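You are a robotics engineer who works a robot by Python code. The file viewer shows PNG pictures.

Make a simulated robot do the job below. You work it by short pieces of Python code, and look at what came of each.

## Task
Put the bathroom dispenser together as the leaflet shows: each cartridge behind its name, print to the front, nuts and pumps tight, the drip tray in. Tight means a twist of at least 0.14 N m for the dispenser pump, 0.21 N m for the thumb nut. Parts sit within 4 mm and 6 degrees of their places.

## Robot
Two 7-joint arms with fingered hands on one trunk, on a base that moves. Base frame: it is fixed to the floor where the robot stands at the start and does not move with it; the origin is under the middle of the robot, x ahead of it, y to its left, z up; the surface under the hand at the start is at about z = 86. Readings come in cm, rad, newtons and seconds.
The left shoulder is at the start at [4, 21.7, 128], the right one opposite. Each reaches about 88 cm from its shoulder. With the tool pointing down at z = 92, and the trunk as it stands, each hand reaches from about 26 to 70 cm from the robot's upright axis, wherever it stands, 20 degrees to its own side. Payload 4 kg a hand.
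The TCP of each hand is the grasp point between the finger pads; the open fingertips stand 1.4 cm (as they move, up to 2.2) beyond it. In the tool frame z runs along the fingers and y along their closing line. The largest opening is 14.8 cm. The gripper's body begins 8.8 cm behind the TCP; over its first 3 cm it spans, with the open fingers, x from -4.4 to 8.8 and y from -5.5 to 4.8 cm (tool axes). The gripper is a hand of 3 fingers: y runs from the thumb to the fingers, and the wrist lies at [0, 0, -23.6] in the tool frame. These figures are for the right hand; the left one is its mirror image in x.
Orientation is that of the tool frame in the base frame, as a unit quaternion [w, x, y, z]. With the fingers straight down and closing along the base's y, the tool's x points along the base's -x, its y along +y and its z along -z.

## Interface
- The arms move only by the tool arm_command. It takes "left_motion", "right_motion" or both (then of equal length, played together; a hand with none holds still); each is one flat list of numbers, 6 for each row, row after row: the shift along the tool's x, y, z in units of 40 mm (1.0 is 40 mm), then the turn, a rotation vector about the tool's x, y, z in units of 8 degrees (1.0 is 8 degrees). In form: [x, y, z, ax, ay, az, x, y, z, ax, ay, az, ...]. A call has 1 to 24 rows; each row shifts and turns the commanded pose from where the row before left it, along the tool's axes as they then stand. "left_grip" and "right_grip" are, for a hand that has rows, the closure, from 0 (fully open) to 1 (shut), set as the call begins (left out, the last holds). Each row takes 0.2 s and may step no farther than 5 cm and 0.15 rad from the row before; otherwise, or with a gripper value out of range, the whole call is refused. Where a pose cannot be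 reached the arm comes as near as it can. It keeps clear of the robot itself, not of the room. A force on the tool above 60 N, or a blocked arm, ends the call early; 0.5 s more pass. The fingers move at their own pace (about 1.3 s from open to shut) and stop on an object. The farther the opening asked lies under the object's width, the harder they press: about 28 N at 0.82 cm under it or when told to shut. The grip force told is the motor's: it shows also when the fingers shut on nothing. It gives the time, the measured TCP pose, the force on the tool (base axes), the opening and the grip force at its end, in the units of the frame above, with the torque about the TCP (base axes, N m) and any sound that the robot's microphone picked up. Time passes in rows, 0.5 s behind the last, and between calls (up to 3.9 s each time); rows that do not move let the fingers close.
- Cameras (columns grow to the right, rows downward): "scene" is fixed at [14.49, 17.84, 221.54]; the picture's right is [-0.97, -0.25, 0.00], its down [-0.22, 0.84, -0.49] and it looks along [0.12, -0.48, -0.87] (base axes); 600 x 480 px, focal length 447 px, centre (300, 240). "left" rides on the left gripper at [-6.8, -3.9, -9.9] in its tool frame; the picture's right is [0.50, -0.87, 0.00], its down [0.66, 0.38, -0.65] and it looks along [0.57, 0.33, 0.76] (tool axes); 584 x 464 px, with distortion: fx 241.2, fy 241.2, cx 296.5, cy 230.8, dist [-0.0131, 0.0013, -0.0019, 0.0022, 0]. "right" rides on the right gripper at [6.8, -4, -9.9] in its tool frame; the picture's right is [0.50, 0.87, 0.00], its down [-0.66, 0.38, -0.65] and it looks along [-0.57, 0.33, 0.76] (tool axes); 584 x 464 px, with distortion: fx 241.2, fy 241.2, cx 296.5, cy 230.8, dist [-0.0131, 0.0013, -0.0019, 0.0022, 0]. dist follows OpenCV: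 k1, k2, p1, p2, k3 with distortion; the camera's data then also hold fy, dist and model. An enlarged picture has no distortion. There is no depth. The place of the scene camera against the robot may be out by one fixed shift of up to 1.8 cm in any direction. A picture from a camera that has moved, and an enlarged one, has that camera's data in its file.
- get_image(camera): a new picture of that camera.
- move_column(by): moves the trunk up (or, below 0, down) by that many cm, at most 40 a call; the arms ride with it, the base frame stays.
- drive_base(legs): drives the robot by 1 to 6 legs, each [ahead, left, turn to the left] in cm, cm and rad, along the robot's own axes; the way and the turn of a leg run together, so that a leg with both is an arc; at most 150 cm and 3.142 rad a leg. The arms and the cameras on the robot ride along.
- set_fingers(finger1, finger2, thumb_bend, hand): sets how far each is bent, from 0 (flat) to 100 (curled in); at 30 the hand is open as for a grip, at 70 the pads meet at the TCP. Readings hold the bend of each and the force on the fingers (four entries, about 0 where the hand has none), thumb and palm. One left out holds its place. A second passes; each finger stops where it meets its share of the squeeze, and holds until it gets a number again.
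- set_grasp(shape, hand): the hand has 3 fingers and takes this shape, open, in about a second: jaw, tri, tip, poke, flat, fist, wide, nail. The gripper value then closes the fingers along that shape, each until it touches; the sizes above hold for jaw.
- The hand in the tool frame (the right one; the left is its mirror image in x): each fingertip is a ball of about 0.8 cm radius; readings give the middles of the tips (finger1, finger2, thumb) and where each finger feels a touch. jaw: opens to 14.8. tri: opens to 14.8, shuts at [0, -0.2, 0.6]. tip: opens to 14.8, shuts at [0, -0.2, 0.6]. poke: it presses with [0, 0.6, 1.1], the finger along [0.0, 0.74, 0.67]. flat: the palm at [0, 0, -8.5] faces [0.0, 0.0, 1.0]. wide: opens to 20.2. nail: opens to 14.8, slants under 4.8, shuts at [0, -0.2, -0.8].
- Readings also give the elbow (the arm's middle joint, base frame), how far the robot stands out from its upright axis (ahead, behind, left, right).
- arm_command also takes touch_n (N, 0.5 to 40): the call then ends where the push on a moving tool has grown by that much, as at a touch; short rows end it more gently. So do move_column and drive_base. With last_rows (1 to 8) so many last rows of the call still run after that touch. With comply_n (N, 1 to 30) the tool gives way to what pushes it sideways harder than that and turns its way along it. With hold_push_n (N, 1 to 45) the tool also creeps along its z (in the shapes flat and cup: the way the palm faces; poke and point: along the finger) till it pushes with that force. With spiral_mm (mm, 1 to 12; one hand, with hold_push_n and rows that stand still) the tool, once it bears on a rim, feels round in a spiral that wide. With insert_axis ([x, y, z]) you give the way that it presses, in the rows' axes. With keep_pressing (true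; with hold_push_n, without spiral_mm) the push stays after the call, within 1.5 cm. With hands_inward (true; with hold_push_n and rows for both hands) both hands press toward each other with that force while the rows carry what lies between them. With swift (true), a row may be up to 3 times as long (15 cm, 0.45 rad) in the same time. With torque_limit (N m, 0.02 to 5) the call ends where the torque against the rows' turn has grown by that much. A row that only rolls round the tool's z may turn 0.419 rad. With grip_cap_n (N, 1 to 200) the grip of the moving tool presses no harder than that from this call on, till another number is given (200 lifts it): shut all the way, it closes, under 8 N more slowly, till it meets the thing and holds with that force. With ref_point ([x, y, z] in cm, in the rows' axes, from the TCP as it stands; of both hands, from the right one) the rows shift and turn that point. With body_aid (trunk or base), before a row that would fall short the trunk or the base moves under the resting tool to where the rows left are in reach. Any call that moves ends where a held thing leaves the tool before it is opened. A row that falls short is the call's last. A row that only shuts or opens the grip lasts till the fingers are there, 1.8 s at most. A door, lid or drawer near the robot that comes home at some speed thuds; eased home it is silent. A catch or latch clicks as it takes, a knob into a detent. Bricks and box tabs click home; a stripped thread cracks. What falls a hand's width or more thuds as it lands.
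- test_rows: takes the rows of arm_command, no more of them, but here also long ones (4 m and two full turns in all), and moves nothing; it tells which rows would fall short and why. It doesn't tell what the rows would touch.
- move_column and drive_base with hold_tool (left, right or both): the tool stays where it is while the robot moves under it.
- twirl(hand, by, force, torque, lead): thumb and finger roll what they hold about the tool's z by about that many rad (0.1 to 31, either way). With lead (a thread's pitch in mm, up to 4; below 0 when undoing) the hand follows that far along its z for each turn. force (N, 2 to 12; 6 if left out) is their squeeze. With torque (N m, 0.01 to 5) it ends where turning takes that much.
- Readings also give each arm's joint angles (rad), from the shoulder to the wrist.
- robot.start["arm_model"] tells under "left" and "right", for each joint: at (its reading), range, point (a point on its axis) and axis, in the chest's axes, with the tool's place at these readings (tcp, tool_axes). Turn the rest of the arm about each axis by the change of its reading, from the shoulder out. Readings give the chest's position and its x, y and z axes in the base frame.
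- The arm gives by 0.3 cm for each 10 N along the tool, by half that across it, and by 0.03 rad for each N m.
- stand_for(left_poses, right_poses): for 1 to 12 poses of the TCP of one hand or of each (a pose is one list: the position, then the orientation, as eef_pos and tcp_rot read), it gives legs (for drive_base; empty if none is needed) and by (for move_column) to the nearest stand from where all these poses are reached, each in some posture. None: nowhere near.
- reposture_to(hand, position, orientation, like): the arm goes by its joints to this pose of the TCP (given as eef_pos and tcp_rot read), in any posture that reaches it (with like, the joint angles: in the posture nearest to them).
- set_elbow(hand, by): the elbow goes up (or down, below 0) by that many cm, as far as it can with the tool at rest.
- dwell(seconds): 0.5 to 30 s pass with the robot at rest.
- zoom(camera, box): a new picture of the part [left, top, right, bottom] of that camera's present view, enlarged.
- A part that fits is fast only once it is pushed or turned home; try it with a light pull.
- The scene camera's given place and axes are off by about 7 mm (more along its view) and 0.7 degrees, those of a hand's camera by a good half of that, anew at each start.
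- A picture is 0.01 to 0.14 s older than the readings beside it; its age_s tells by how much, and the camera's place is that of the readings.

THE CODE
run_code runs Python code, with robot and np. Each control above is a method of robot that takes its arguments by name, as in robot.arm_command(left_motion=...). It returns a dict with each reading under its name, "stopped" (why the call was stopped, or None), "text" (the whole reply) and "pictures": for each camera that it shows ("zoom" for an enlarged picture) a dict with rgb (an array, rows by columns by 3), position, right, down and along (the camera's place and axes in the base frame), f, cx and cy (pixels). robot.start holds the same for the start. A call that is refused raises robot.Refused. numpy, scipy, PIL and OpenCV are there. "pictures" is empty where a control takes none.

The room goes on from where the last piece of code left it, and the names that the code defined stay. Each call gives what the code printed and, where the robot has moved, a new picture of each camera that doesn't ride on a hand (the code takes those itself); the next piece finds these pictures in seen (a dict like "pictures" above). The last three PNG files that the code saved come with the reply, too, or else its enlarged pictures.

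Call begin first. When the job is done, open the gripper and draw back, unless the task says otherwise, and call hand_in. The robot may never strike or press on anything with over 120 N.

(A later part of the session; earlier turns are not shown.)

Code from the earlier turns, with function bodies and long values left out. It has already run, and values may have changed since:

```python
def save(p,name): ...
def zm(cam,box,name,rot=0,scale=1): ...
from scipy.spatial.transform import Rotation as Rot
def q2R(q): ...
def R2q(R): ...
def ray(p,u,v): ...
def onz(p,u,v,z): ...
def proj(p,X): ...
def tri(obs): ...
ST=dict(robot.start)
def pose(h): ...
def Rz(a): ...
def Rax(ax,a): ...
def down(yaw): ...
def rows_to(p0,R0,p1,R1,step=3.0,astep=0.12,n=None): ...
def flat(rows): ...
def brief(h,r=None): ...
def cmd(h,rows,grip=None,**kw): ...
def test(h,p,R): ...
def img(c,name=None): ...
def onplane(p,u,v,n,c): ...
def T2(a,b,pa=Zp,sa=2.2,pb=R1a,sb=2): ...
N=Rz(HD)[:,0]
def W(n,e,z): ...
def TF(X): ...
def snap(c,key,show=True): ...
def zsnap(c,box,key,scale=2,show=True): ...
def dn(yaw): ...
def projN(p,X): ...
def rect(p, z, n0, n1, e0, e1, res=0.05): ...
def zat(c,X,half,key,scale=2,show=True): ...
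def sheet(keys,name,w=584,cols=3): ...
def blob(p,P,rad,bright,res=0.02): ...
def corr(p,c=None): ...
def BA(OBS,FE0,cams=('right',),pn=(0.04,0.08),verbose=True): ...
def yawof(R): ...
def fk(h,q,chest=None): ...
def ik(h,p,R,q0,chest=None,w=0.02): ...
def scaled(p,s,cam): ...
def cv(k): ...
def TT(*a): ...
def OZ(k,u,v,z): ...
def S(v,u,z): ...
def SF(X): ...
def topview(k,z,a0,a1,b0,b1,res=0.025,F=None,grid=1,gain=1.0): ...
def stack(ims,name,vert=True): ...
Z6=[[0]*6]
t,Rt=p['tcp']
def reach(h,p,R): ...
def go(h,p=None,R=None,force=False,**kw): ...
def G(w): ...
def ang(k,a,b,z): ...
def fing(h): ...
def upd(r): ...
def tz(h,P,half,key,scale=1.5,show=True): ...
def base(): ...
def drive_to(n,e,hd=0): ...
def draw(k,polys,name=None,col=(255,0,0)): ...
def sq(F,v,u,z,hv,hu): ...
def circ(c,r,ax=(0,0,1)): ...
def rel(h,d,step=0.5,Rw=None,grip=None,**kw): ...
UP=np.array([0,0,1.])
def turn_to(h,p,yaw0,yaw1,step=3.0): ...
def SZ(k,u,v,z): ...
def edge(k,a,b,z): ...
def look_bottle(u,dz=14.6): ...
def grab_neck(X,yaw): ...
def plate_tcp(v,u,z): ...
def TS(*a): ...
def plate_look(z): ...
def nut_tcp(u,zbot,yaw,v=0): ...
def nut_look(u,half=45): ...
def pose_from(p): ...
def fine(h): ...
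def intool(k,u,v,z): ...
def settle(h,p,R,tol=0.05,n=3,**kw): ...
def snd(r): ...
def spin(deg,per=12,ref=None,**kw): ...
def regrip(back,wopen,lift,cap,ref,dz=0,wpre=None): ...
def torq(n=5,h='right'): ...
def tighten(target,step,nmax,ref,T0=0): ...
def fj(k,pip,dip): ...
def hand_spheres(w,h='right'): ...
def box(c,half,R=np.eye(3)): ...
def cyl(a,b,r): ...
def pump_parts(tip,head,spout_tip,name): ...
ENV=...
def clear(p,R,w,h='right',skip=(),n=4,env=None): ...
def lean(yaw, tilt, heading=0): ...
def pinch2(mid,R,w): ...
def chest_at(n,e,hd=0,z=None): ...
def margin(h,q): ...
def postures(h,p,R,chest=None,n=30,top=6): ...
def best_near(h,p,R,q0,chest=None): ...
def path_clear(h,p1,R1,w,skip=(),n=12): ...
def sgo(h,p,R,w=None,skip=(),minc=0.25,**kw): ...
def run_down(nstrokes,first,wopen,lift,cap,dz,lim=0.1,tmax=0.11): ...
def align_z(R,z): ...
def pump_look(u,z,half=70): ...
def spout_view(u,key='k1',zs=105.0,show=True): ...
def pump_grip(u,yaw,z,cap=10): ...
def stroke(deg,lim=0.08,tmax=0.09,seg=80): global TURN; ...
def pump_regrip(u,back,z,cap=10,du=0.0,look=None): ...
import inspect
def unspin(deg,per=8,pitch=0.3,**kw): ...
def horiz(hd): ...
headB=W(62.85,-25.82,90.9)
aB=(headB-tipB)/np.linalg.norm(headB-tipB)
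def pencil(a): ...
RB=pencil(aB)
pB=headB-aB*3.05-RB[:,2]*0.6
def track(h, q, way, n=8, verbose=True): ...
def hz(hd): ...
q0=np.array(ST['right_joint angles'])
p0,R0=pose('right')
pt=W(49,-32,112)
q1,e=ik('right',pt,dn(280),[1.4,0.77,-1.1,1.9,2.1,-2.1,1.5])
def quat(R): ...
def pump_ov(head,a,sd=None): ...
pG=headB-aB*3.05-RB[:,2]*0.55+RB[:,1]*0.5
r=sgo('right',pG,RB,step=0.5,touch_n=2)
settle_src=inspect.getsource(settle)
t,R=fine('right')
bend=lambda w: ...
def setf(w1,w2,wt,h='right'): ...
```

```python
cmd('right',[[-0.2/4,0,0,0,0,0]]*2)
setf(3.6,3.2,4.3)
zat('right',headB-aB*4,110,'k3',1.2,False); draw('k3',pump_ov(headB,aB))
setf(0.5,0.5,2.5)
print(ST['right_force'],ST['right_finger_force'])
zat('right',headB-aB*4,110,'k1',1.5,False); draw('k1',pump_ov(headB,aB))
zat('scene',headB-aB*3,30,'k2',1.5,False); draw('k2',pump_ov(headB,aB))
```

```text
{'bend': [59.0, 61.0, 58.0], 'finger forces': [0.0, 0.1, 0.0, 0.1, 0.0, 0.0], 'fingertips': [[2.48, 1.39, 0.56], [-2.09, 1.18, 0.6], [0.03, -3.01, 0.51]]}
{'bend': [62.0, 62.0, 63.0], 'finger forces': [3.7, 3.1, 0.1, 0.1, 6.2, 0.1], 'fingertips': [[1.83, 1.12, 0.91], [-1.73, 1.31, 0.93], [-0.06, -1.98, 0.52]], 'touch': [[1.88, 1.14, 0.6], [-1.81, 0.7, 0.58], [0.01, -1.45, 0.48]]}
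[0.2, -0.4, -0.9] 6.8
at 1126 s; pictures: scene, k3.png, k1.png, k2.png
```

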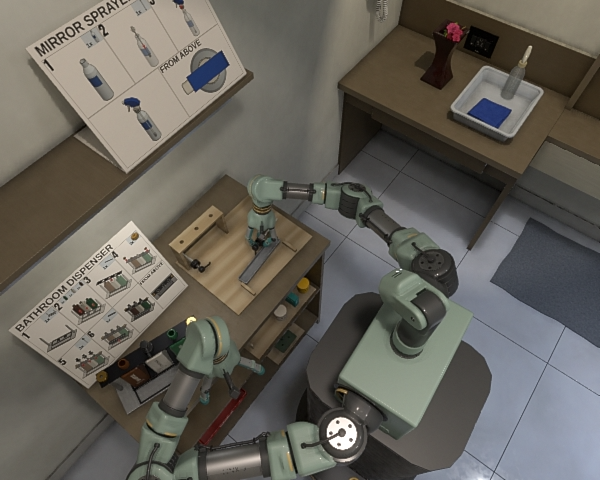

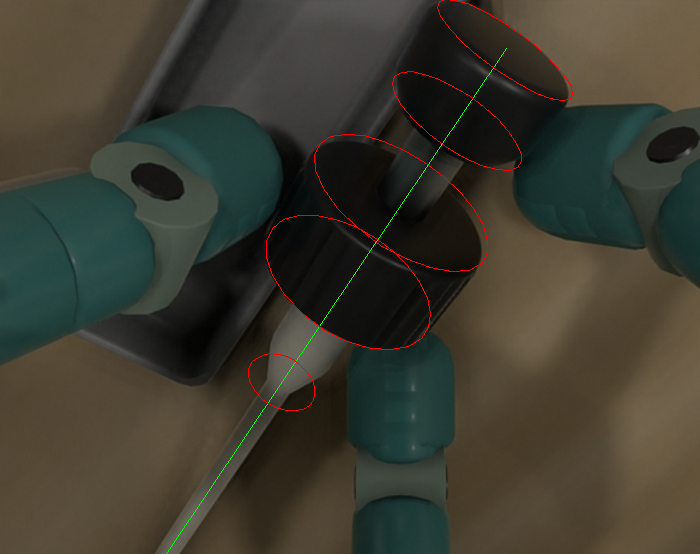

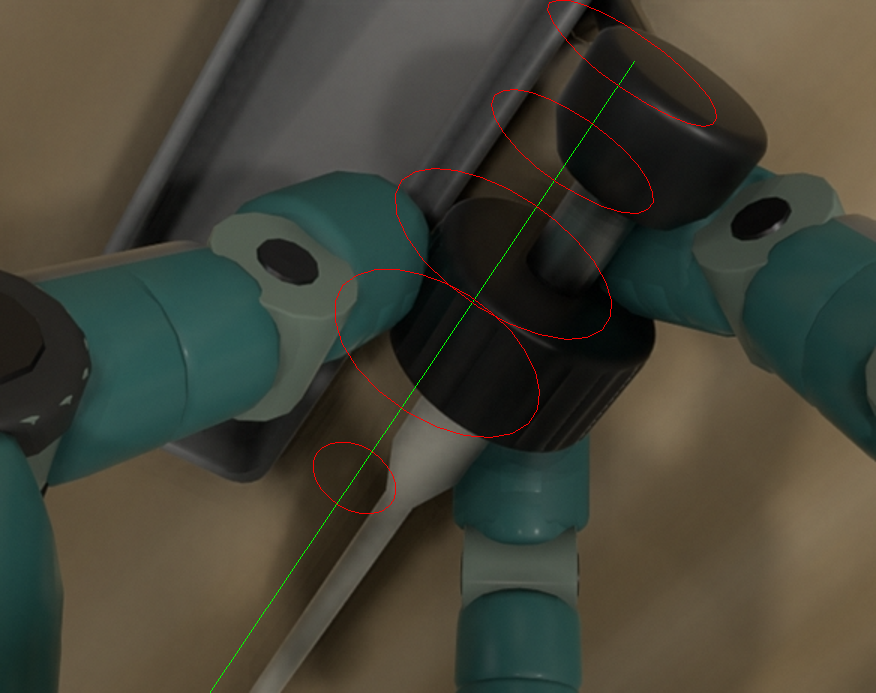

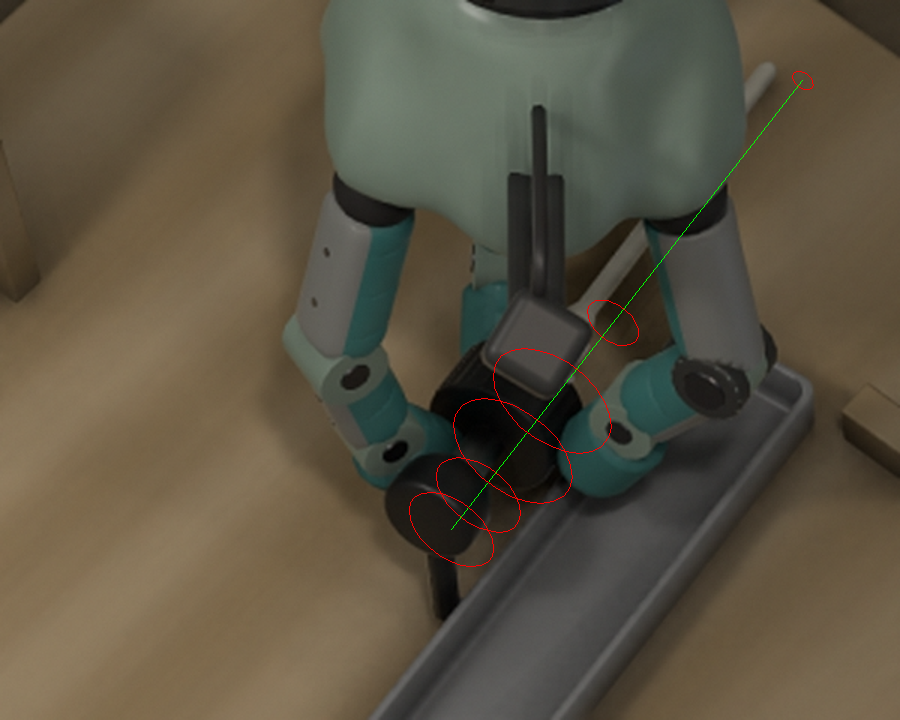

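```python
rel('right',UP*2+N*0.2,step=0.4); fing('right')
rel('right',UP*6,step=1.0); fing('right'); print(torq(2))
t,R=pose('right')
hd_=t+R@np.array([3.3,0.1,0.3])
zat('right',t-R[:,0]*2,130,'k1',1.5,False); draw('k1',pump_ov(hd_,R[:,0]))
zat('scene',t-R[:,0]*4,50,'k2',1.5,False); draw('k2',pump_ov(hd_,R[:,0]))
```

```text
right S [ 17.72 -46.36  92.56] T [ 64.22 -29.09  92.56] moved [ 0.27 -0.2   1.89] F [0.5, -0.2, -0.2] stop None
{'bend': [62.0, 62.0, 63.0], 'finger forces': [3.7, 3.1, 0.0, 0.0, 6.3, 0.1], 'fingertips': [[1.83, 1.12, 0.91], [-1.73, 1.31, 0.93], [-0.06, -1.98, 0.52]], 'touch': [[1.9, 1.16, 0.58], [-1.79, 0.7, 0.57], [-0.02, -1.38, 0.42]]}
right S [ 17.68 -46.3   98.65] T [ 64.21 -29.03  98.65] moved [0.01 0.06 6.09] F [0.3, 0.1, -0.1] stop None
{'bend': [62.0, 62.0, 63.0], 'finger forces': [3.8, 3.1, 0.0, 0.0, 6.2, 0.1], 'fingertips': [[1.74, 1.2, 0.85], [-1.73, 1.31, 0.93], [-0.06, -1.98, 0.52]], 'touch': [[1.83, 1.1, 0.59], [-1.82, 0.74, 0.65], [-0.03, -1.42, 0.55]]}
(array([-0.01, -0.01, -0.01]), array([ 0.07,  0.01, -0.2 ]))
at 1131 s; pictures: scene, k1.png, k2.png
```

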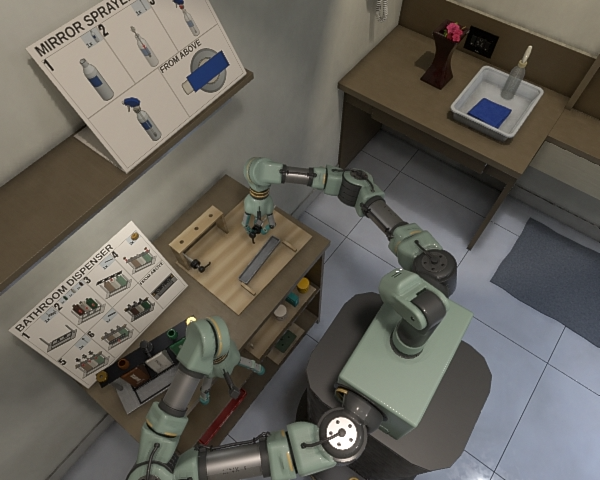

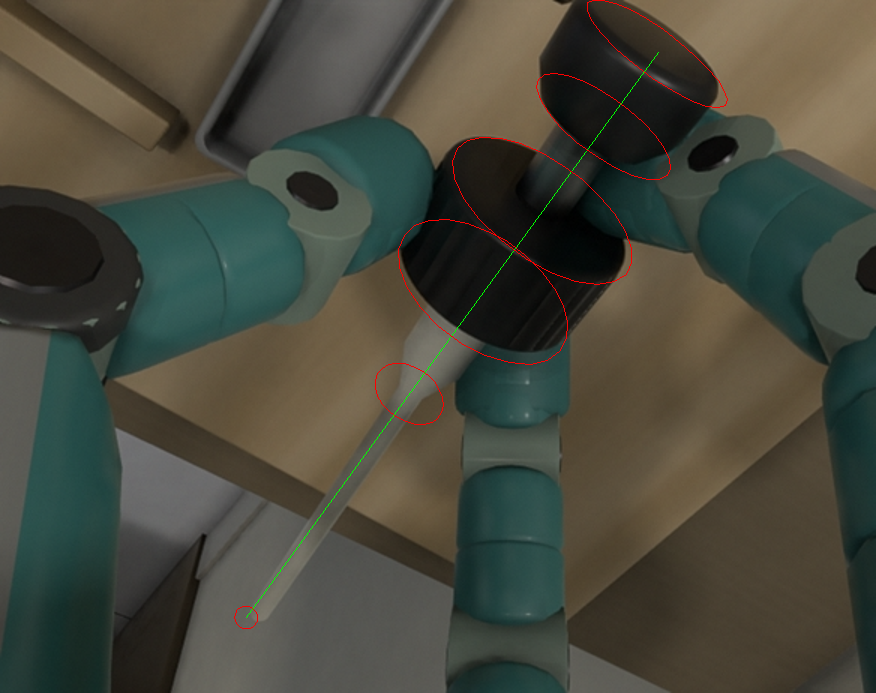

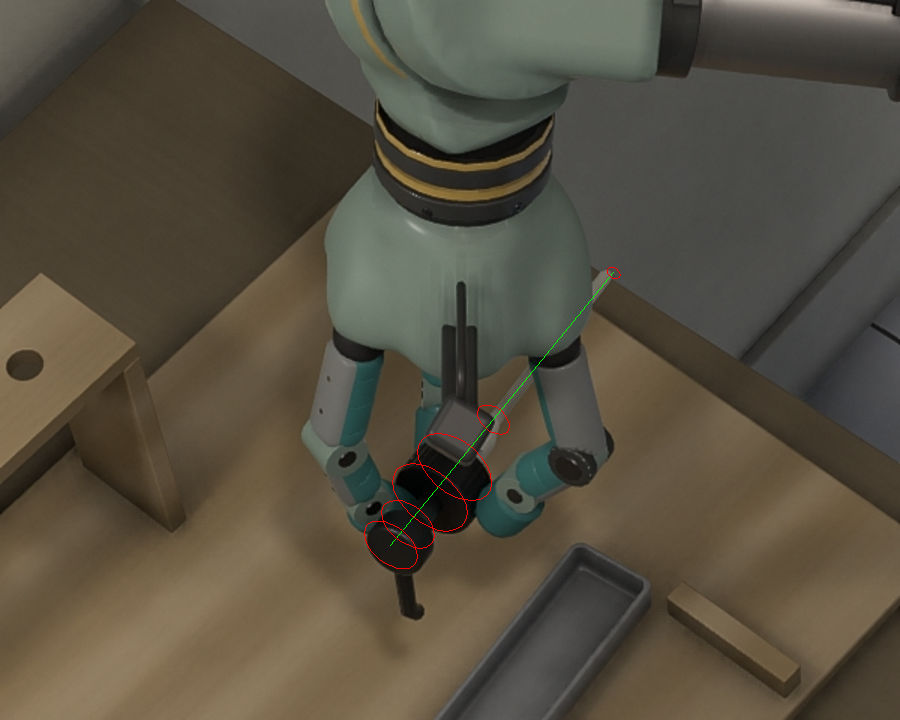

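```python
for k in list(ENV):
    if k.startswith('B'): del ENV[k]
for u in (7.4,-7.4):
  for hd in (-15,0,15,30,45):
    R=horiz(hd); p=S(0,u,105.2)-R@np.array([0,0.1,0.35])
    print(u,hd,clear(p,R,[2.6,2.6,2.4],n=3,skip=('neck%g'%u,)),'open',clear(p+R[:,1]*1.2,R,[3.2,2.6,6.5],n=2,skip=('neck%g'%u,)))
res=[]
for b in [(n,e,h) for n in (-6,0,5) for e in (25,35,45) for h in (-30,-15,0)]:
  for hd in (0,15):
    mm=9; q=np.array([0.54,0.28,-0.57,1.94,0.36,-0.78,2.15])
    for z in (117,105):
        q,e=best_near('right',S(-0.35,7.4,z),horiz(hd),q,chest_at(*b)); mm=min(mm,margin('right',q).min() if e<0.1 else -1)
    res.append((round(mm,2),b,hd,q.round(2)))
for r_ in sorted(res,key=lambda x:-x[0])[:14]: print(r_)
```

```text
7.4 -15 [(0.82, 'plate', 'f1_1'), (1.09, 'bottles', 'f1_1'), (2.6, 'nut13.5', 'f2_1')] open [(0.9, 'plate', 'f1_1'), (1.22, 'bottles', 'f1_1')]
7.4 0 [(0.63, 'plate', 'f1_1'), (0.97, 'bottles', 'f1_1'), (2.86, 'nut13.5', 'f2_1')] open [(0.63, 'plate', 'f1_1'), (0.97, 'bottles', 'f1_1')]
7.4 15 [(0.38, 'plate', 'f1_1'), (0.68, 'bottles', 'f1_1'), (2.59, 'Acollar', 'f1_1')] open [(0.24, 'plate', 'f1_1'), (0.54, 'bottles', 'f1_2')]
7.4 30 [(-0.05, 'plate', 'f1_2'), (0.32, 'bottles', 'f1_2'), (1.43, 'Acollar', 'f1_2')] open [(-0.16, 'plate', 'f1_2'), (0.26, 'Acollar', 'f1_2')]
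7.4 45 [(-0.16, 'plate', 'f1_2'), (0.29, 'Acollar', 'f1_2'), (0.31, 'bottles', 'f1_2')] open [(-0.83, 'Acollar', 'f1_2'), (-0.41, 'neck0', 'f1_2')]
-7.4 -15 [(0.05, 'Aspout', 'f2_2'), (0.06, 'Aspout2', 'f2_2'), (0.82, 'plate', 'f1_1')] open [(0.17, 'Aspout', 'f2_2'), (0.18, 'Aspout2', 'f2_2')]
-7.4 0 [(0.63, 'plate', 'f1_1'), (0.97, 'bottles', 'f1_1'), (1.2, 'Aspout2', 'f2_2')] open [(0.63, 'plate', 'f1_1'), (1.1, 'bottles', 'f1_1')]
-7.4 15 [(0.38, 'plate', 'f1_1'), (0.77, 'bottles', 'f1_1'), (1.62, 'nut-13.5', 'f1_1')] open [(0.24, 'plate', 'f1_1'), (0.46, 'nut-13.5', 'f1_1')]
-7.4 30 [(-0.05, 'plate', 'f1_2'), (0.66, 'nut-13.5', 'f1_1'), (1.02, 'bottles', 'f1_1')] open [(-0.51, 'nut-13.5', 'f1_1'), (-0.16, 'plate', 'f1_2')]
-7.4 45 [(-0.57, 'nut-13.5', 'f1_2'), (-0.16, 'plate', 'f1_2'), (0.81, 'post-13.5', 'f1_2')] open [(-1.76, 'nut-13.5', 'f1_2'), (-0.16, 'plate', 'f1_2')]
(np.float64(0.51), (-6, 45, 0), 15, array([ 0.44,  0.11, -0.3 ,  1.69, -0.28, -0.76,  2.39]))
(np.float64(0.44), (5, 45, -15), 15, array([ 0.35,  0.05, -0.58,  1.9 , -0.26, -0.87,  2.41]))
(np.float64(0.41), (0, 45, -15), 15, array([ 0.46,  0.  , -0.56,  1.71, -0.29, -0.78,  2.43]))
(np.float64(0.41), (0, 45, 0), 15, array([ 0.31,  0.13, -0.32,  1.93, -0.25, -0.87,  2.39]))
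(np.float64(0.34), (0, 35, 0), 15, array([ 0.34, -0.06, -0.46,  1.83, -0.5 , -0.93,  2.5 ]))
(np.float64(0.34), (5, 35, 0), 15, array([ 0.23, -0.04, -0.51,  1.99, -0.5 , -1.01,  2.5 ]))
(np.float64(0.33), (-6, 45, -15), 15, array([ 0.59, -0.07, -0.52,  1.44, -0.37, -0.63,  2.44]))
(np.float64(0.32), (0, 45, 0), 0, array([ 0.32, -0.08, -0.3 ,  1.84, -0.63, -0.99,  2.56]))
(np.float64(0.32), (5, 45, 0), 0, array([ 0.21, -0.05, -0.35,  2.01, -0.61, -1.06,  2.55]))
(np.float64(0.31), (-6, 35, 0), 15, array([ 0.47, -0.1 , -0.39,  1.59, -0.54, -0.8 ,  2.51]))
(np.float64(0.3), (5, 45, -30), 15, array([ 0.47, -0.09, -0.79,  1.69, -0.27, -0.76,  2.43]))
(np.float64(0.28), (-6, 45, 0), 0, array([ 0.46, -0.12, -0.22,  1.6 , -0.71, -0.86,  2.58]))
(np.float64(0.24), (5, 35, -15), 15, array([ 0.33, -0.15, -0.7 ,  1.8 , -0.5 , -0.92,  2.51]))
(np.float64(0.24), (5, 45, -15), 0, array([ 0.31, -0.16, -0.55,  1.81, -0.64, -0.99,  2.58]))
at 1131 s; pictures: none, as the robot has not moved
```

```python
seeds={'lowneg':[0.54,0.28,-0.57,1.94,0.36,-0.78,2.15],'pos':[0.83,0.24,-1.14,1.89,2.06,1.66,-0.87],'highneg':[1.2,0.31,-1.61,1.89,0.26,-1.95,-2.47],'poshigh':[1.8,0.5,-2.0,1.9,2.6,1.6,0.3]}
for u in (-7.4,7.4):
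  for name,sd in seeds.items():
    res=[]
    for b in [(n,e,h) for n in (-4,3) for e in (14,22,30) for h in (-20,-5,10)]:
      for hd in (5,):
        mm=9; q=np.array(sd)
        for z in (117,105):
            q,e=best_near('right',S(-0.35,u,z),horiz(hd),q,chest_at(*b)); mm=min(mm,margin('right',q).min() if e<0.1 else -1)
        res.append((round(float(mm),2),b,hd,q.round(2)))
    print(u,name)
    for r_ in sorted(res,key=lambda x:-x[0])[:4]: print('  ',r_)
```

```text
-7.4 lowneg
   (0.34, (-4, 30, -5), 5, array([ 0.34, -0.06, -0.4 ,  1.82, -0.54, -0.94,  2.52]))
   (0.31, (-4, 22, 10), 5, array([ 0.26, -0.09, -0.3 ,  1.92, -0.7 , -1.06,  2.59]))
   (0.31, (-4, 30, 10), 5, array([ 0.21,  0.03, -0.16,  2.03, -0.49, -1.01,  2.47]))
   (0.27, (3, 30, -20), 5, array([ 0.29, -0.12, -0.66,  1.87, -0.52, -0.97,  2.52]))
-7.4 pos
   (0.62, (-4, 22, -5), 5, array([ 1.05,  0.23, -1.56,  1.7 ,  1.98,  1.99, -0.61]))
   (0.59, (-4, 14, 10), 5, array([ 0.87,  0.27, -1.31,  1.75,  1.71,  2.17, -0.9 ]))
   (0.54, (-4, 30, -20), 5, array([ 1.07,  0.15, -1.57,  1.59,  2.16,  1.6 , -0.42]))
   (0.52, (-4, 30, -5), 5, array([ 0.76,  0.38, -1.15,  1.82,  2.  ,  1.61, -0.69]))
-7.4 highneg
   (0.63, (-4, 22, -5), 5, array([ 1.14,  0.23, -1.68,  1.7 ,  0.27, -2.06, -2.31]))
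   (0.53, (-4, 30, -20), 5, array([ 1.25,  0.12, -1.83,  1.59,  0.17, -1.73, -2.33]))
   (0.52, (-4, 30, -5), 5, array([ 1.27,  0.41, -1.85,  1.82,  0.32, -2.02, -2.16]))
   (0.47, (3, 30, -20), 5, array([ 1.18,  0.21, -1.8 ,  1.87,  0.2 , -1.99, -2.31]))
-7.4 poshigh
   (0.63, (-4, 22, -5), 5, array([ 1.06,  0.23, -1.57,  1.7 ,  1.98,  2.  , -0.61]))
   (0.54, (-4, 30, -20), 5, array([ 1.07,  0.15, -1.57,  1.59,  2.16,  1.6 , -0.42]))
   (0.52, (-4, 30, -5), 5, array([ 1.08,  0.44, -1.59,  1.82,  2.05,  1.89, -0.5 ]))
   (0.47, (3, 30, -20), 5, array([ 1.  ,  0.23, -1.58,  1.87,  1.99,  1.83, -0.6 ]))
7.4 lowneg
   (0.23, (3, 30, 10), 5, array([ 0.26, -0.18, -0.43,  1.87, -0.83, -1.15,  2.7 ]))
   (0.2, (-4, 30, 10), 5, array([ 0.41, -0.2 , -0.31,  1.64, -0.86, -1.02,  2.72]))
   (0.11, (3, 22, 10), 5, array([ 0.34, -0.29, -0.53,  1.66, -0.97, -1.24,  2.88]))
   (0.11, (3, 30, -5), 5, array([ 0.33, -0.29, -0.61,  1.66, -0.86, -1.08,  2.75]))
7.4 pos
   (0.7, (-4, 30, 10), 5, array([ 0.88,  0.3 , -1.24,  1.64,  1.87,  1.94, -0.74]))
   (0.52, (-4, 22, 10), 5, array([ 1.12,  0.12, -1.57,  1.42,  1.98,  2.14, -0.62]))
   (0.47, (3, 30, 10), 5, array([ 0.74,  0.3 , -1.19,  1.87,  1.63,  2.12, -0.99]))
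   (0.46, (3, 30, -5), 5, array([ 1.02,  0.08, -1.57,  1.66,  1.86,  2.13, -0.74]))
7.4 highneg
   (0.56, (-4, 30, 10), 5, array([ 1.12,  0.34, -1.6 ,  1.64,  0.35, -2.16, -2.24]))
   (0.52, (-4, 22, 10), 5, array([ 1.12,  0.12, -1.57,  1.42,  0.33, -2.14, -2.27]))
   (0.48, (3, 30, -5), 5, array([ 1.07,  0.08, -1.63,  1.66,  0.28, -2.18, -2.32]))
   (0.43, (-4, 30, -5), 5, array([ 1.19,  0.02, -1.71,  1.38,  0.26, -1.9 , -2.33]))
7.4 poshigh
   (0.58, (-4, 30, 10), 5, array([ 1.08,  0.34, -1.53,  1.64,  1.95,  2.13, -0.64]))
   (0.52, (-4, 22, 10), 5, array([ 1.12,  0.12, -1.57,  1.42,  1.98,  2.14, -0.62]))
   (0.49, (3, 30, -5), 5, array([ 1.02,  0.08, -1.57,  1.66,  1.86,  2.14, -0.74]))
   (0.43, (-4, 30, -5), 5, array([ 1.1 ,  0.03, -1.57,  1.38,  2.1 ,  1.84, -0.48]))
at 1131 s; pictures: none, as the robot has not moved
```

```python
go('right',W(56,-30,113),dn(280),step=2.0); fing('right')
drive_to(-4,-12,5)
b=base(); relb=lambda x,y,z: W(*( (np.array([b[0],b[1],0])+Rz(b[2])@np.array([x,y,0]))[:2]),z)
pl=relb(25,33,102); print(TF(pl))
go('left',pl,dn(190),step=3)
print(ST['left_joint angles'],TF(np.array(ST['left_elbow'])),ST['stands out'])
r=upd(robot.set_elbow(hand='left',by=-12)); print(ST['left_joint angles'],TF(np.array(ST['left_elbow'])),ST['stands out'])
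q0=np.array(ST['right_joint angles'])
pt=W(56,-14,120); Rt=horiz(15)
q1,e=best_near('right',pt,Rt,[1.05,0.23,-1.56,1.7,1.98,1.99,-0.61]); print(q0,q1,e,margin('right',q1).min())
for s in np.linspace(0,1,9):
    p,R,pts=fk('right',q0+(q1-q0)*s); print(round(s,2),TF(p),'tip',TF(p-R[:,0]*12.8),TF(pts[5]),TF(pts[3]))
```

```text
right p [ 40.06 -49.1  113.09] z [-0.   -0.01 -1.  ] y [ 0.98 -0.21 -0.  ] F [-0.6, 0.5, 0.0] T [0.0, 0.0, 0.03] w 2.09 gf 6.7 stop None
   err [-0.02  0.19  0.09] deg 0.55
{'bend': [62.0, 62.0, 63.0], 'finger forces': [3.9, 3.1, 0.0, 0.0, 6.2, 0.0], 'fingertips': [[1.74, 1.2, 0.85], [-1.73, 1.31, 0.93], [-0.06, -1.98, 0.52]], 'touch': [[1.9, 1.16, 0.64], [-1.78, 0.64, 0.63], [-0.04, -1.35, 0.42]]}
base [ -4.14 -11.68   5.74] None [57.6, 27.6, 55.3, 49.0]
[ 17.43  23.65 102.  ]
Traceback (most recent call last):
  File "code141", line 5, in <module>
    go('left',pl,dn(190),step=3)
    ~~^^^^^^^^^^^^^^^^^^^^^^^^^^
  File "code29", line 12, in go
    if not ok: raise RuntimeError(t)
               ^^^^^^^^^^^^^^^^^^^^^
RuntimeError: left hand would fall short: row 2, 3 (row 2: joint 4 at its end (1 is at the shoulder); short by 2.5 cm and 0.0 rad; the last pose is in reach with the trunk moved by -15.0 cm; with body_aid the robot looks for a place from which the rows are in reach)
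left fingertips at the last pose, as now bent (base frame): [[17.3, 12.8, 101.4], [31.1, 9.7, 101.4], [26.9, 23.3, 101.4]]
at 1135 s; pictures: scene
```

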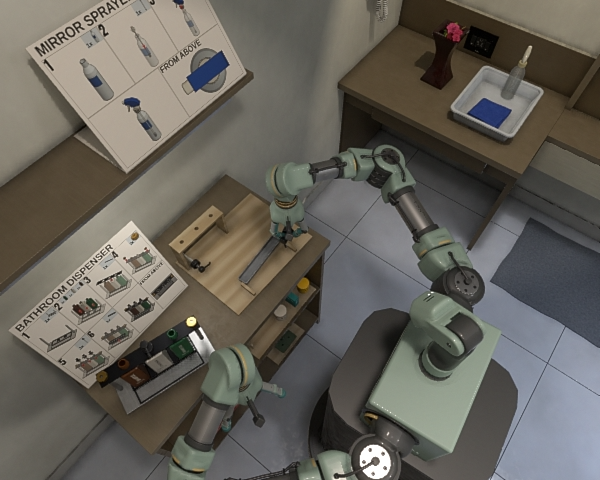

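```python
ql=np.array(ST['left_joint angles']); print(ql,TF(pose('left')[0]),TF(np.array(ST['left_elbow'])))
for xyz in [(33,36,103),(32,38,100),(36,34,105),(30,40,98)]:
    q,e=best_near('left',relb(*xyz),dn(190),ql); print(xyz,q,e,margin('left',q).min(),TF(fk('left',q)[2][3]))
q0=np.array(ST['right_joint angles'])
pt=W(56,-14,120); Rt=horiz(15)
q1,e=best_near('right',pt,Rt,[1.05,0.23,-1.56,1.7,1.98,1.99,-0.61]); print(q0,q1,e,margin('right',q1).min())
for s in np.linspace(0,1,9):
    p,R,pts=fk('right',q0+(q1-q0)*s); print(round(s,2),TF(p),'tip',TF(p-R[:,0]*12.8),TF(pts[5]),TF(pts[3]))
```

```text
[ 1.57  0.87 -1.1   2.29 -2.23  2.48  2.1 ] [ 29.76  14.03 112.87] [ 21.25  38.61 126.41]
(33, 36, 103) [ 1.64  1.39 -1.59  2.35 -2.17  1.95  1.98] 0.0006868261017465957 0.16701421149899565 [  4.8   46.61 125.74]
(32, 38, 100) [ 1.79  1.46 -1.87  2.34 -2.18  1.81  1.97] 0.0006953064451445396 0.17097982752715302 [  2.34  46.95 125.81]
(36, 34, 105) [ 1.62  1.28 -1.5   2.27 -2.16  2.03  1.97] 0.0005951038917510847 0.24360664537496124 [  8.86  45.67 126.02]
(30, 40, 98) [ 1.72  1.55 -1.87  2.36 -2.22  1.76  1.92] 0.0007598814754297387 0.1564322711843169 [ -0.94  47.14 124.85]
[ 1.73  0.67 -1.44  1.65  2.52 -2.25  1.69] [ 0.97  0.26 -1.06  2.16  1.89  2.18 -1.34] 0.0003645762506720855 0.3503409903792827
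0.0 [ 49.37 -27.48 113.25] tip [ 52.14 -39.98 113.35] [ 49.39 -27.28 136.82] [ 34.44 -50.02 130.49]
0.12 [ 45.25 -14.25 112.43] tip [ 50.05 -24.75 106.89] [ 48.18 -24.11 133.64] [ 35.59 -48.36 127.8 ]
0.25 [ 42.48  -3.   116.4 ] tip [ 48.49  -9.1  106.89] [ 46.54 -21.3  130.7 ] [ 36.42 -46.7  124.91]
0.38 [ 41.87   4.12 123.68] tip [ 48.82   2.9  113.01] [ 44.55 -18.89 128.05] [ 36.89 -45.04 121.86]
0.5 [ 43.83   5.94 131.54] tip [ 51.83   7.89 121.74] [ 42.3  -16.86 125.75] [ 36.99 -43.38 118.71]
0.62 [ 47.94   2.74 136.76] tip [ 56.74   5.24 127.81] [ 39.89 -15.23 123.8 ] [ 36.69 -41.72 115.5 ]
0.75 [ 52.77  -3.6  136.74] tip [ 61.04  -2.28 127.05] [ 37.4  -14.   122.21] [ 36.01 -40.08 112.29]
0.88 [ 56.18 -10.16 130.65] tip [ 61.47 -10.01 118.99] [ 34.91 -13.14 120.95] [ 34.93 -38.46 109.14]
1.0 [ 56. -14. 120.] tip [ 56.  -14.  107.2] [ 32.47 -12.64 119.99] [ 33.47 -36.86 106.08]
at 1135 s; pictures: none, as the robot has not moved
```

```python
go('left',relb(36,35,101),dn(190),step=3)
print(ST['left_joint angles'],TF(np.array(ST['left_elbow'])),ST['stands out'])
r=upd(robot.set_elbow(hand='left',by=-22)); print(ST['left_joint angles'],TF(np.array(ST['left_elbow'])),ST['stands out'],r['stopped'])
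print(TF(pose('left')[0]))
```

```text
left p [ 36.11  14.08 101.05] z [ 0.  0. -1.] y [-0.22 -0.98 -0.  ] F [0.9, 1.0, 0.2] T [0.0, -0.02, 0.0] w 14.81 gf 0.1 stop None
   err [-0.2   0.28  0.05] deg 0.33
[1.201, 1.297, -1.15, 2.265, -2.314, 2.075, 1.897] [  6.93  45.73 121.93] [57.3, 27.6, 63.4, 48.9]
[0.668, 1.105, -0.436, 2.269, -2.833, 2.697, 1.428] [  8.04  43.59 113.39] [57.3, 27.6, 61.8, 48.9] None
[ 27.95  26.87 101.12]
at 1138 s; pictures: scene
```

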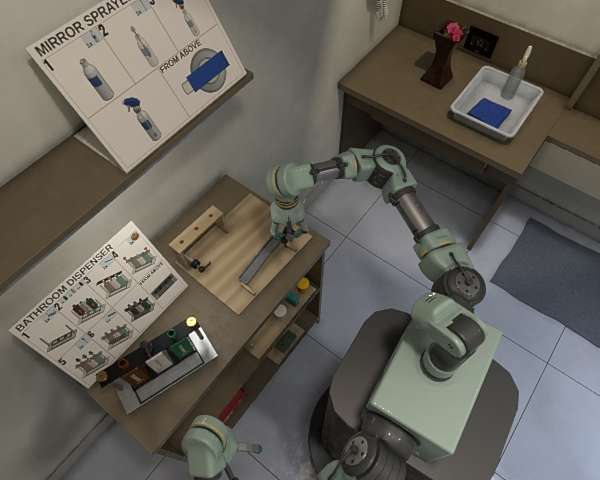

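```python
rel('right',UP*4,step=2)
pt=W(58,-19,121); Rt=horiz(10)
q1,e=best_near('right',pt,Rt,[1.05,0.23,-1.56,1.7,1.98,1.99,-0.61]); print(q1,e,margin('right',q1).min())
try:
    r=upd(robot.reposture_to(hand='right',position=[float(x) for x in pt],orientation=quat(Rt),like=[float(x) for x in q1]))
    print(r['stopped'],snd(r),ST['right_joint angles'],TF(pose('right')[0]),TF(np.array(ST['right_elbow'])))
except robot.Refused as ex: print('refused',ex)
fing('right')
t,R=pose('right')
hd_=t+R@np.array([3.3,0.1,0.35])
zat('right',t-R[:,0]*2,130,'k1',1.5,False); draw('k1',pump_ov(hd_,R[:,0]))
zat('scene',t-R[:,0]*4,50,'k2',1.5,False); draw('k2',pump_ov(hd_,R[:,0]))
```

```text
right S [  3.42 -49.57 117.04] T [ 49.64 -27.66 117.04] moved [ 0.11 -0.04  4.08] F [0.7, 0.2, -0.2] stop None
[ 0.98  0.34 -0.99  2.14  1.94  2.16 -1.33] 0.000352267794812286 0.37086882827158973
refused it found no way there; nothing moved
{'bend': [62.0, 62.0, 63.0], 'finger forces': [3.8, 3.2, 0.1, 0.0, 6.2, 0.0], 'fingertips': [[1.74, 1.2, 0.85], [-1.73, 1.31, 0.93], [-0.06, -1.98, 0.52]], 'touch': [[1.9, 1.1, 0.64], [-1.79, 0.69, 0.62], [0.01, -1.39, 0.43]]}
at 1140 s; pictures: scene, k1.png, k2.png
```

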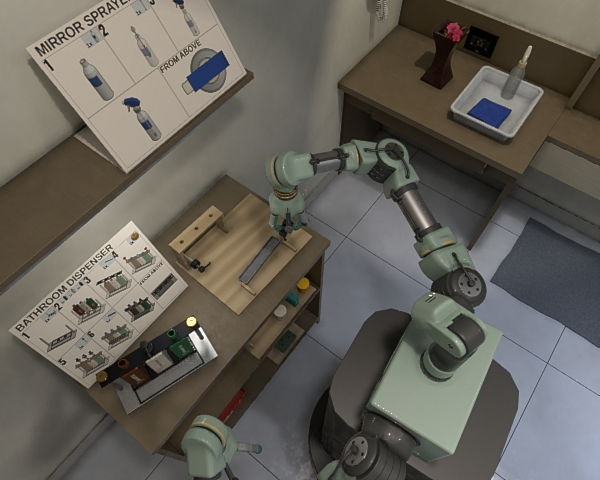

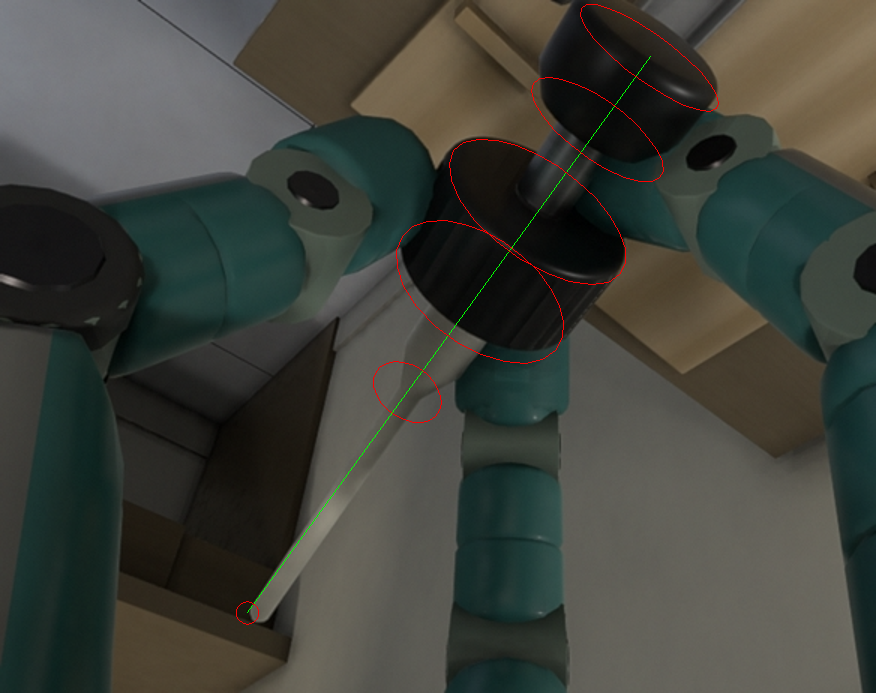

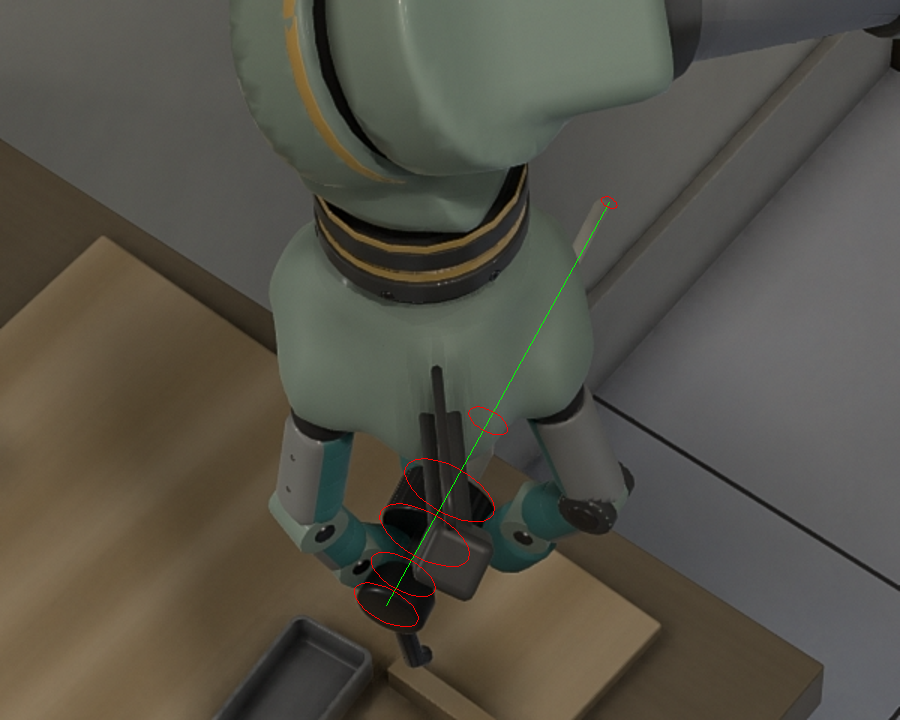

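```python
def jmove(h,q1,ss=(0.33,0.67,1.0),dry=False):
    q0=np.array(ST[h+'_joint angles']); q1=np.array(q1)
    for s in ss:
        q=q0+(q1-q0)*s; p,R,pts=fk(h,q)
        print(round(s,2),TF(p),'tip',TF(p-R[:,0]*12.8),'wrist',TF(pts[5]),'elbow',TF(pts[3]))
        if dry: continue
        r=upd(robot.reposture_to(hand=h,position=[float(x) for x in p],orientation=quat(R),like=[float(x) for x in q]))
        print('   ',r['stopped'],snd(r),ST[h+'_joint angles'])
        if r['stopped']: return r
        if np.abs(np.array(ST[h+'_joint angles'])-q).max()>0.6: print('other posture'); return r
jmove('right',q1,np.linspace(0,1,7),dry=True)
jmove('right',q1)
fing('right')
t,R=pose('right'); print(TF(t))
hd_=t+R@np.array([3.3,0.1,0.35])
zat('right',t-R[:,0]*2,130,'k1',1.5,False); draw('k1',pump_ov(hd_,R[:,0]))
zat('scene',t-R[:,0]*4,50,'k2',1.5,False); draw('k2',pump_ov(hd_,R[:,0]))
```

```text
0.0 [ 49.22 -27.52 117.32] tip [ 52.   -40.01 117.44] wrist [ 49.15 -27.3  140.89] elbow [ 33.77 -49.49 133.69]
0.17 [ 44.54 -10.66 116.84] tip [ 49.71 -19.96 109.72] wrist [ 47.9  -23.63 136.23] elbow [ 35.4  -47.76 129.72]
0.33 [ 42.97   1.36 124.1 ] tip [ 49.52  -1.58 113.51] wrist [ 45.91 -20.64 132.04] elbow [ 36.4  -46.06 125.4 ]
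0.5 [ 45.72   4.4  134.12] tip [ 53.75   6.05 124.28] wrist [ 43.4  -18.35 128.41] elbow [ 36.71 -44.41 120.84]
0.67 [ 51.83  -1.62 139.52] tip [ 60.73   0.18 130.5 ] wrist [ 40.58 -16.77 125.39] elbow [ 36.29 -42.8  116.18]
0.83 [ 57.54 -11.87 134.9 ] tip [ 64.12 -11.83 123.92] wrist [ 37.62 -15.86 122.95] elbow [ 35.12 -41.25 111.52]
1.0 [ 58. -19. 121.] tip [ 58.  -19.  108.2] wrist [ 34.68 -15.6  120.99] elbow [ 33.21 -39.75 107.02]
0.33 [ 42.96   1.2  123.91] tip [ 49.49  -1.87 113.34] wrist [ 45.95 -20.69 132.12] elbow [ 36.39 -46.1  125.49]
    None [] [1.618, 0.553, -1.403, 1.784, 2.449, -0.757, 0.637]
0.67 [ 51.81  -1.66 139.45] tip [ 60.7    0.1  130.42] wrist [ 40.36 -16.6  125.27] elbow [ 36.11 -42.63 116.03]
Traceback (most recent call last):
  File "code145", line 12, in <module>
    jmove('right',q1)
    ~~~~~^^^^^^^^^^^^
  File "code145", line 7, in jmove
    r=upd(robot.reposture_to(hand=h,position=[float(x) for x in p],orientation=quat(R),like=[float(x) for x in q]))
          ~~~~~~~~~~~~~~~~~~^^^^^^^^^^^^^^^^^^^^^^^^^^^^^^^^^^^^^^^^^^^^^^^^^^^^^^^^^^^^^^^^^^^^^^^^^^^^^^^^^^^^^^
Refused: it found no way there; nothing moved
at 1143 s; pictures: scene
```

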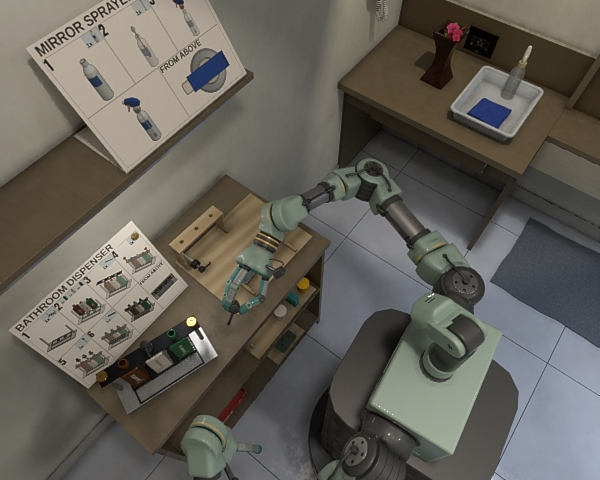

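```python
fing('right')
def rp(h,p,R,like):
    try:
        r=upd(robot.reposture_to(hand=h,position=[float(x) for x in p],orientation=quat(R),like=[float(x) for x in like]))
        print('ok',r['stopped'],snd(r),ST[h+'_joint angles'],TF(pose(h)[0]),'elbow',TF(np.array(ST[h+'_elbow']))); return True
    except robot.Refused as ex:
        print('refused',ex); return False
jmove('right',q1,np.linspace(0,1,6),dry=True)
ok=rp('right',pt,Rt,q1)
if not ok:
    for qq in ([1.15,0.43,-1.2,1.9,2.2,0.7,-0.3],[1.0,0.4,-1.1,1.85,2.2,0.9,-0.5]):
        p,R,pts=fk('right',np.array(qq)); print(TF(p),TF(p-R[:,0]*12.8),TF(pts[3]))
```

```text
{'bend': [62.0, 62.0, 63.0], 'finger forces': [4.0, 3.1, 0.0, 0.1, 6.2, 0.0], 'fingertips': [[1.74, 1.2, 0.85], [-1.73, 1.31, 0.93], [-0.06, -1.98, 0.52]], 'touch': [[1.92, 0.96, 0.61], [-1.85, 0.76, 0.6], [-0.04, -1.4, 0.44]]}
0.0 [ 42.37   1.57 124.16] tip [ 48.93  -1.54 113.61] wrist [ 45.41 -20.28 132.49] elbow [ 36.1  -46.13 127.38]
0.2 [ 44.45   5.11 131.91] tip [ 52.18   5.89 121.73] wrist [ 43.47 -18.3  129.38] elbow [ 36.64 -44.73 123.39]
0.4 [ 48.86   2.46 137.9 ] tip [ 57.61   4.35 128.75] wrist [ 41.31 -16.85 126.7 ] elbow [ 36.61 -43.38 119.26]
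0.6 [ 54.17  -4.76 138.66] tip [ 62.59  -3.95 129.05] wrist [ 39.04 -15.91 124.44] elbow [ 36.01 -42.07 115.09]
0.8 [ 57.97 -13.18 132.54] tip [ 63.45 -13.5  120.98] wrist [ 36.75 -15.46 122.53] elbow [ 34.82 -40.82 110.96]
1.0 [ 57.84 -18.86 120.93] tip [ 57.84 -18.87 108.13] wrist [ 34.52 -15.46 120.93] elbow [ 33.05 -39.62 106.96]
refused it found no way there; nothing moved
[ 55.26  -0.54 130.15] [ 62.12   0.83 119.43] [ 34.97 -42.28 112.28]
[ 60.74  -5.5  124.48] [ 66.18  -5.28 112.89] [ 33.   -41.55 107.73]
at 1143 s; pictures: scene
```

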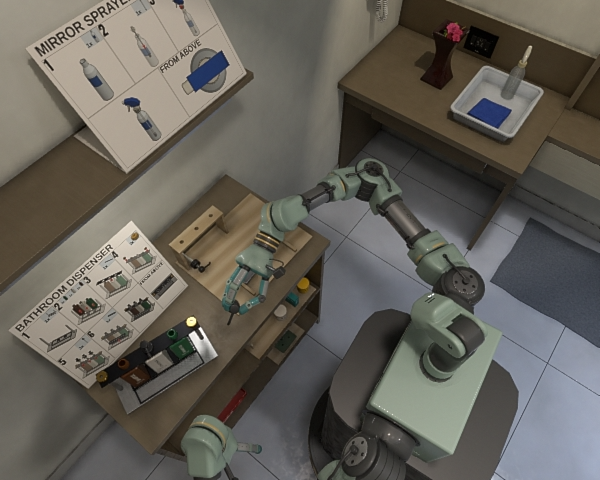

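```python
for qq in ([1.35,0.48,-1.3,1.83,2.35,-0.1,0.2],[1.1,0.43,-1.15,1.9,2.2,0.65,-0.3],[1.0,0.4,-1.08,2.0,2.05,1.4,-0.8],q1):
    p,R,pts=fk('right',np.array(qq)); print(TF(p),TF(p-R[:,0]*12.8),TF(pts[3]))
    if not rp('right',p,R,qq): break
    if np.abs(np.array(ST['right_joint angles'])-qq).max()>0.6: print('other posture'); break
fing('right')
```

```text
[ 46.32   5.81 127.55] [ 52.65   6.87 116.47] [ 36.39 -43.75 118.73]
refused it found no way there; nothing moved
{'bend': [62.0, 62.0, 63.0], 'finger forces': [4.0, 3.1, 0.0, 0.1, 6.2, 0.0], 'fingertips': [[1.74, 1.2, 0.85], [-1.73, 1.31, 0.93], [-0.06, -1.98, 0.52]], 'touch': [[1.92, 0.96, 0.61], [-1.85, 0.76, 0.6], [-0.04, -1.4, 0.44]]}
at 1143 s; pictures: scene
```

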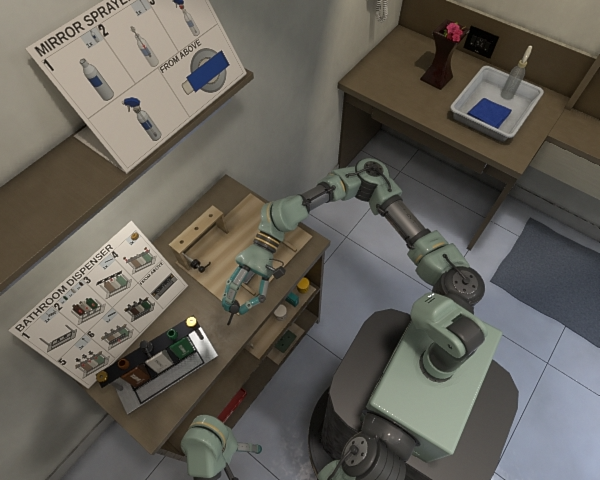

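```python
for qq in ([1.35,0.48,-1.3,1.83,2.35,-0.1,0.2],[1.1,0.43,-1.15,1.9,2.2,0.65,-0.3],[1.0,0.4,-1.08,2.0,2.05,1.4,-0.8],q1):
    p,R,pts=fk('right',np.array(qq)); print(TF(p),reach('right',p,R))
print(ST['chest position'],ST['chest axes'])
```

```text
[ 46.32   5.81 127.55] (True, 'every row is in reach\nright fingertips at the last pose, as now bent (base frame): [[45.4, -12.2, 129.8], [47.2, -12.6, 126.9], [43.7, -11.2, 126.8]]')
[ 55.29  -1.06 129.6 ] (True, 'every row is in reach\nright fingertips at the last pose, as now bent (base frame): [[50.7, -23.0, 131.9], [52.6, -23.4, 129.0], [50.5, -20.4, 129.4]]')
[ 59.66 -12.26 126.83] (True, 'every row is in reach\nright fingertips at the last pose, as now bent (base frame): [[50.2, -35.4, 128.9], [51.4, -36.2, 125.8], [51.3, -32.6, 126.9]]')
[ 57.84 -18.86 120.93] (True, 'every row is in reach\nright fingertips at the last pose, as now bent (base frame): [[46.2, -41.3, 122.6], [46.2, -41.4, 119.2], [47.5, -38.3, 120.9]]')
[-7.57, -9.38, 125.16] [[0.9542, -0.2993, -0.0043], [0.2993, 0.9542, -0.0011], [0.0044, -0.0002, 1.0]]
at 1143 s; pictures: scene
```

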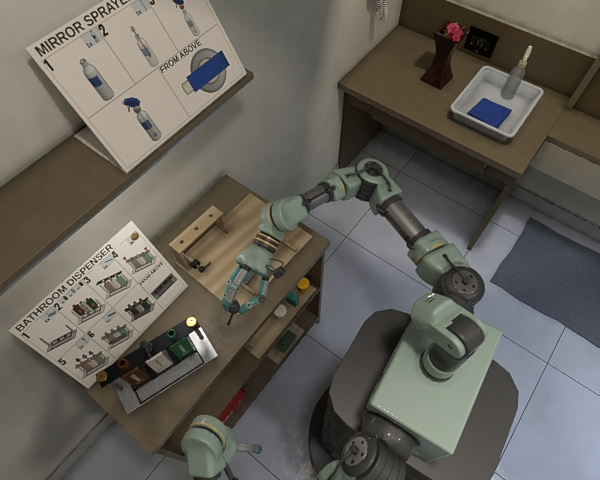

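```python
def jstep(h,qgoal,dmax=0.35):
    q0=np.array(ST[h+'_joint angles']); d=np.array(qgoal)-q0; s=min(1,dmax/np.abs(d).max())
    pa,Ra,_=fk(h,q0); rows=[]; n=4
    for i in range(1,n+1):
        pb,Rb,_=fk(h,q0+d*s*i/n); rows+=rows_to(pa,Ra,pb,Rb,3.5,0.13); pa,Ra=pb,Rb
    r=cmd(h,rows); t,R=pose(h)
    print(np.round(ST[h+'_joint angles'],2),TF(t),'tip',TF(t-R[:,0]*12.8),r['stopped'],'out of reach' in r['text']); return s>=1
for i in range(5):
    if jstep('right',[1.1,0.43,-1.15,1.9,2.2,0.9,-0.4]): break
fing('right')
```

```text
[ 1.46  0.52 -1.3   1.81  2.32 -0.43  0.48] [ 44.66   4.06 127.29] tip [ 51.24   3.52 116.32] None False
[ 1.35  0.49 -1.23  1.83  2.16 -0.11  0.38] [ 48.08   4.22 130.73] tip [ 54.78   5.51 119.9 ] None False
[ 1.31  0.48 -1.26  1.85  2.06  0.29  0.22] [ 51.38   2.47 132.81] tip [ 58.34   4.78 122.32] None False
[ 1.25  0.48 -1.29  1.89  2.1   0.7  -0.06] [ 55.45  -1.35 132.38] tip [ 62.3    0.83 121.79] None False
[ 1.2   0.47 -1.29  1.91  2.14  1.   -0.3 ] [ 59.24  -5.13 129.54] tip [ 65.28  -3.86 118.33] None False
{'bend': [62.0, 62.0, 63.0], 'finger forces': [4.0, 3.1, 0.0, 0.1, 6.2, 0.0], 'fingertips': [[1.74, 1.2, 0.85], [-1.73, 1.31, 0.93], [-0.06, -1.98, 0.52]], 'touch': [[1.82, 1.01, 0.52], [-1.81, 0.69, 0.61], [0.02, -1.39, 0.41]]}
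at 1150 s; pictures: scene
```

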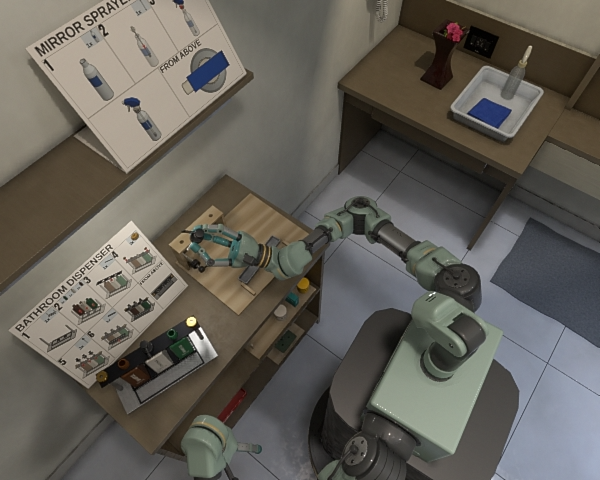

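```python
go('right',W(59,-11,122),horiz(10),step=2.0); print(ST['right_joint angles'],TF(np.array(ST['right_elbow']))); fing('right')
t,R=pose('right')
hd_=t+R@np.array([3.3,0.1,0.35])
zat('right',t-R[:,0]*2,130,'k1',1.5,False); draw('k1',pump_ov(hd_,R[:,0]))
zat('scene',t-R[:,0]*4,50,'k2',1.5,False); draw('k2',pump_ov(hd_,R[:,0]))
ql=np.array([1.57,0.87,-1.1,2.29,-2.23,2.48,2.1])
for xyz in [(48,22,113),(52,25,113),(56,25,113),(44,22,113)]:
    q,e=best_near('left',relb(*xyz),dn(190),ql); el=TF(fk('left',q)[2][3]); print(xyz,q,round(e,2),margin('left',q).min().round(2),Rz(-b[2])@(el-[b[0],b[1],0]))
```

```text
right p [ 50.31 -32.85 121.93] z [ 0.86 -0.52 -0.  ] y [-0.52 -0.86  0.  ] F [-0.3, -0.2, 0.9] T [0.01, -0.03, 0.01] w 2.08 gf 6.9 stop None
   err [ 0.13  0.07 -0.07] deg 0.08
[1.175, 0.182, -1.19, 1.95, 1.874, 2.339, -1.293] [ 35.94 -33.76 111.81]
{'bend': [62.0, 62.0, 63.0], 'finger forces': [4.4, 3.2, 0.0, 0.1, 6.1, 0.0], 'fingertips': [[1.74, 1.2, 0.85], [-1.73, 1.31, 0.93], [-0.06, -1.98, 0.52]], 'touch': [[2.01, 0.9, 0.58], [-1.81, 0.84, 0.64], [-0.01, -1.42, 0.44]]}
(48, 22, 113) [ 1.8   0.76 -1.51  1.81 -2.12  2.16  1.97] 0.0 0.7 [ 32.62  44.71 131.27]
(52, 25, 113) [ 1.8   0.75 -1.55  1.63 -2.15  2.16  1.79] 0.0 0.7 [ 32.73  44.54 131.37]
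(56, 25, 113) [ 1.8   0.67 -1.58  1.43 -2.16  2.15  1.68] 0.0 0.7 [ 34.47  42.09 131.61]
(44, 22, 113) [ 1.8   0.81 -1.49  1.97 -2.08  2.16  2.09] 0.0 0.54 [ 31.29  46.28 131.17]
at 1153 s; pictures: scene, k1.png, k2.png
```

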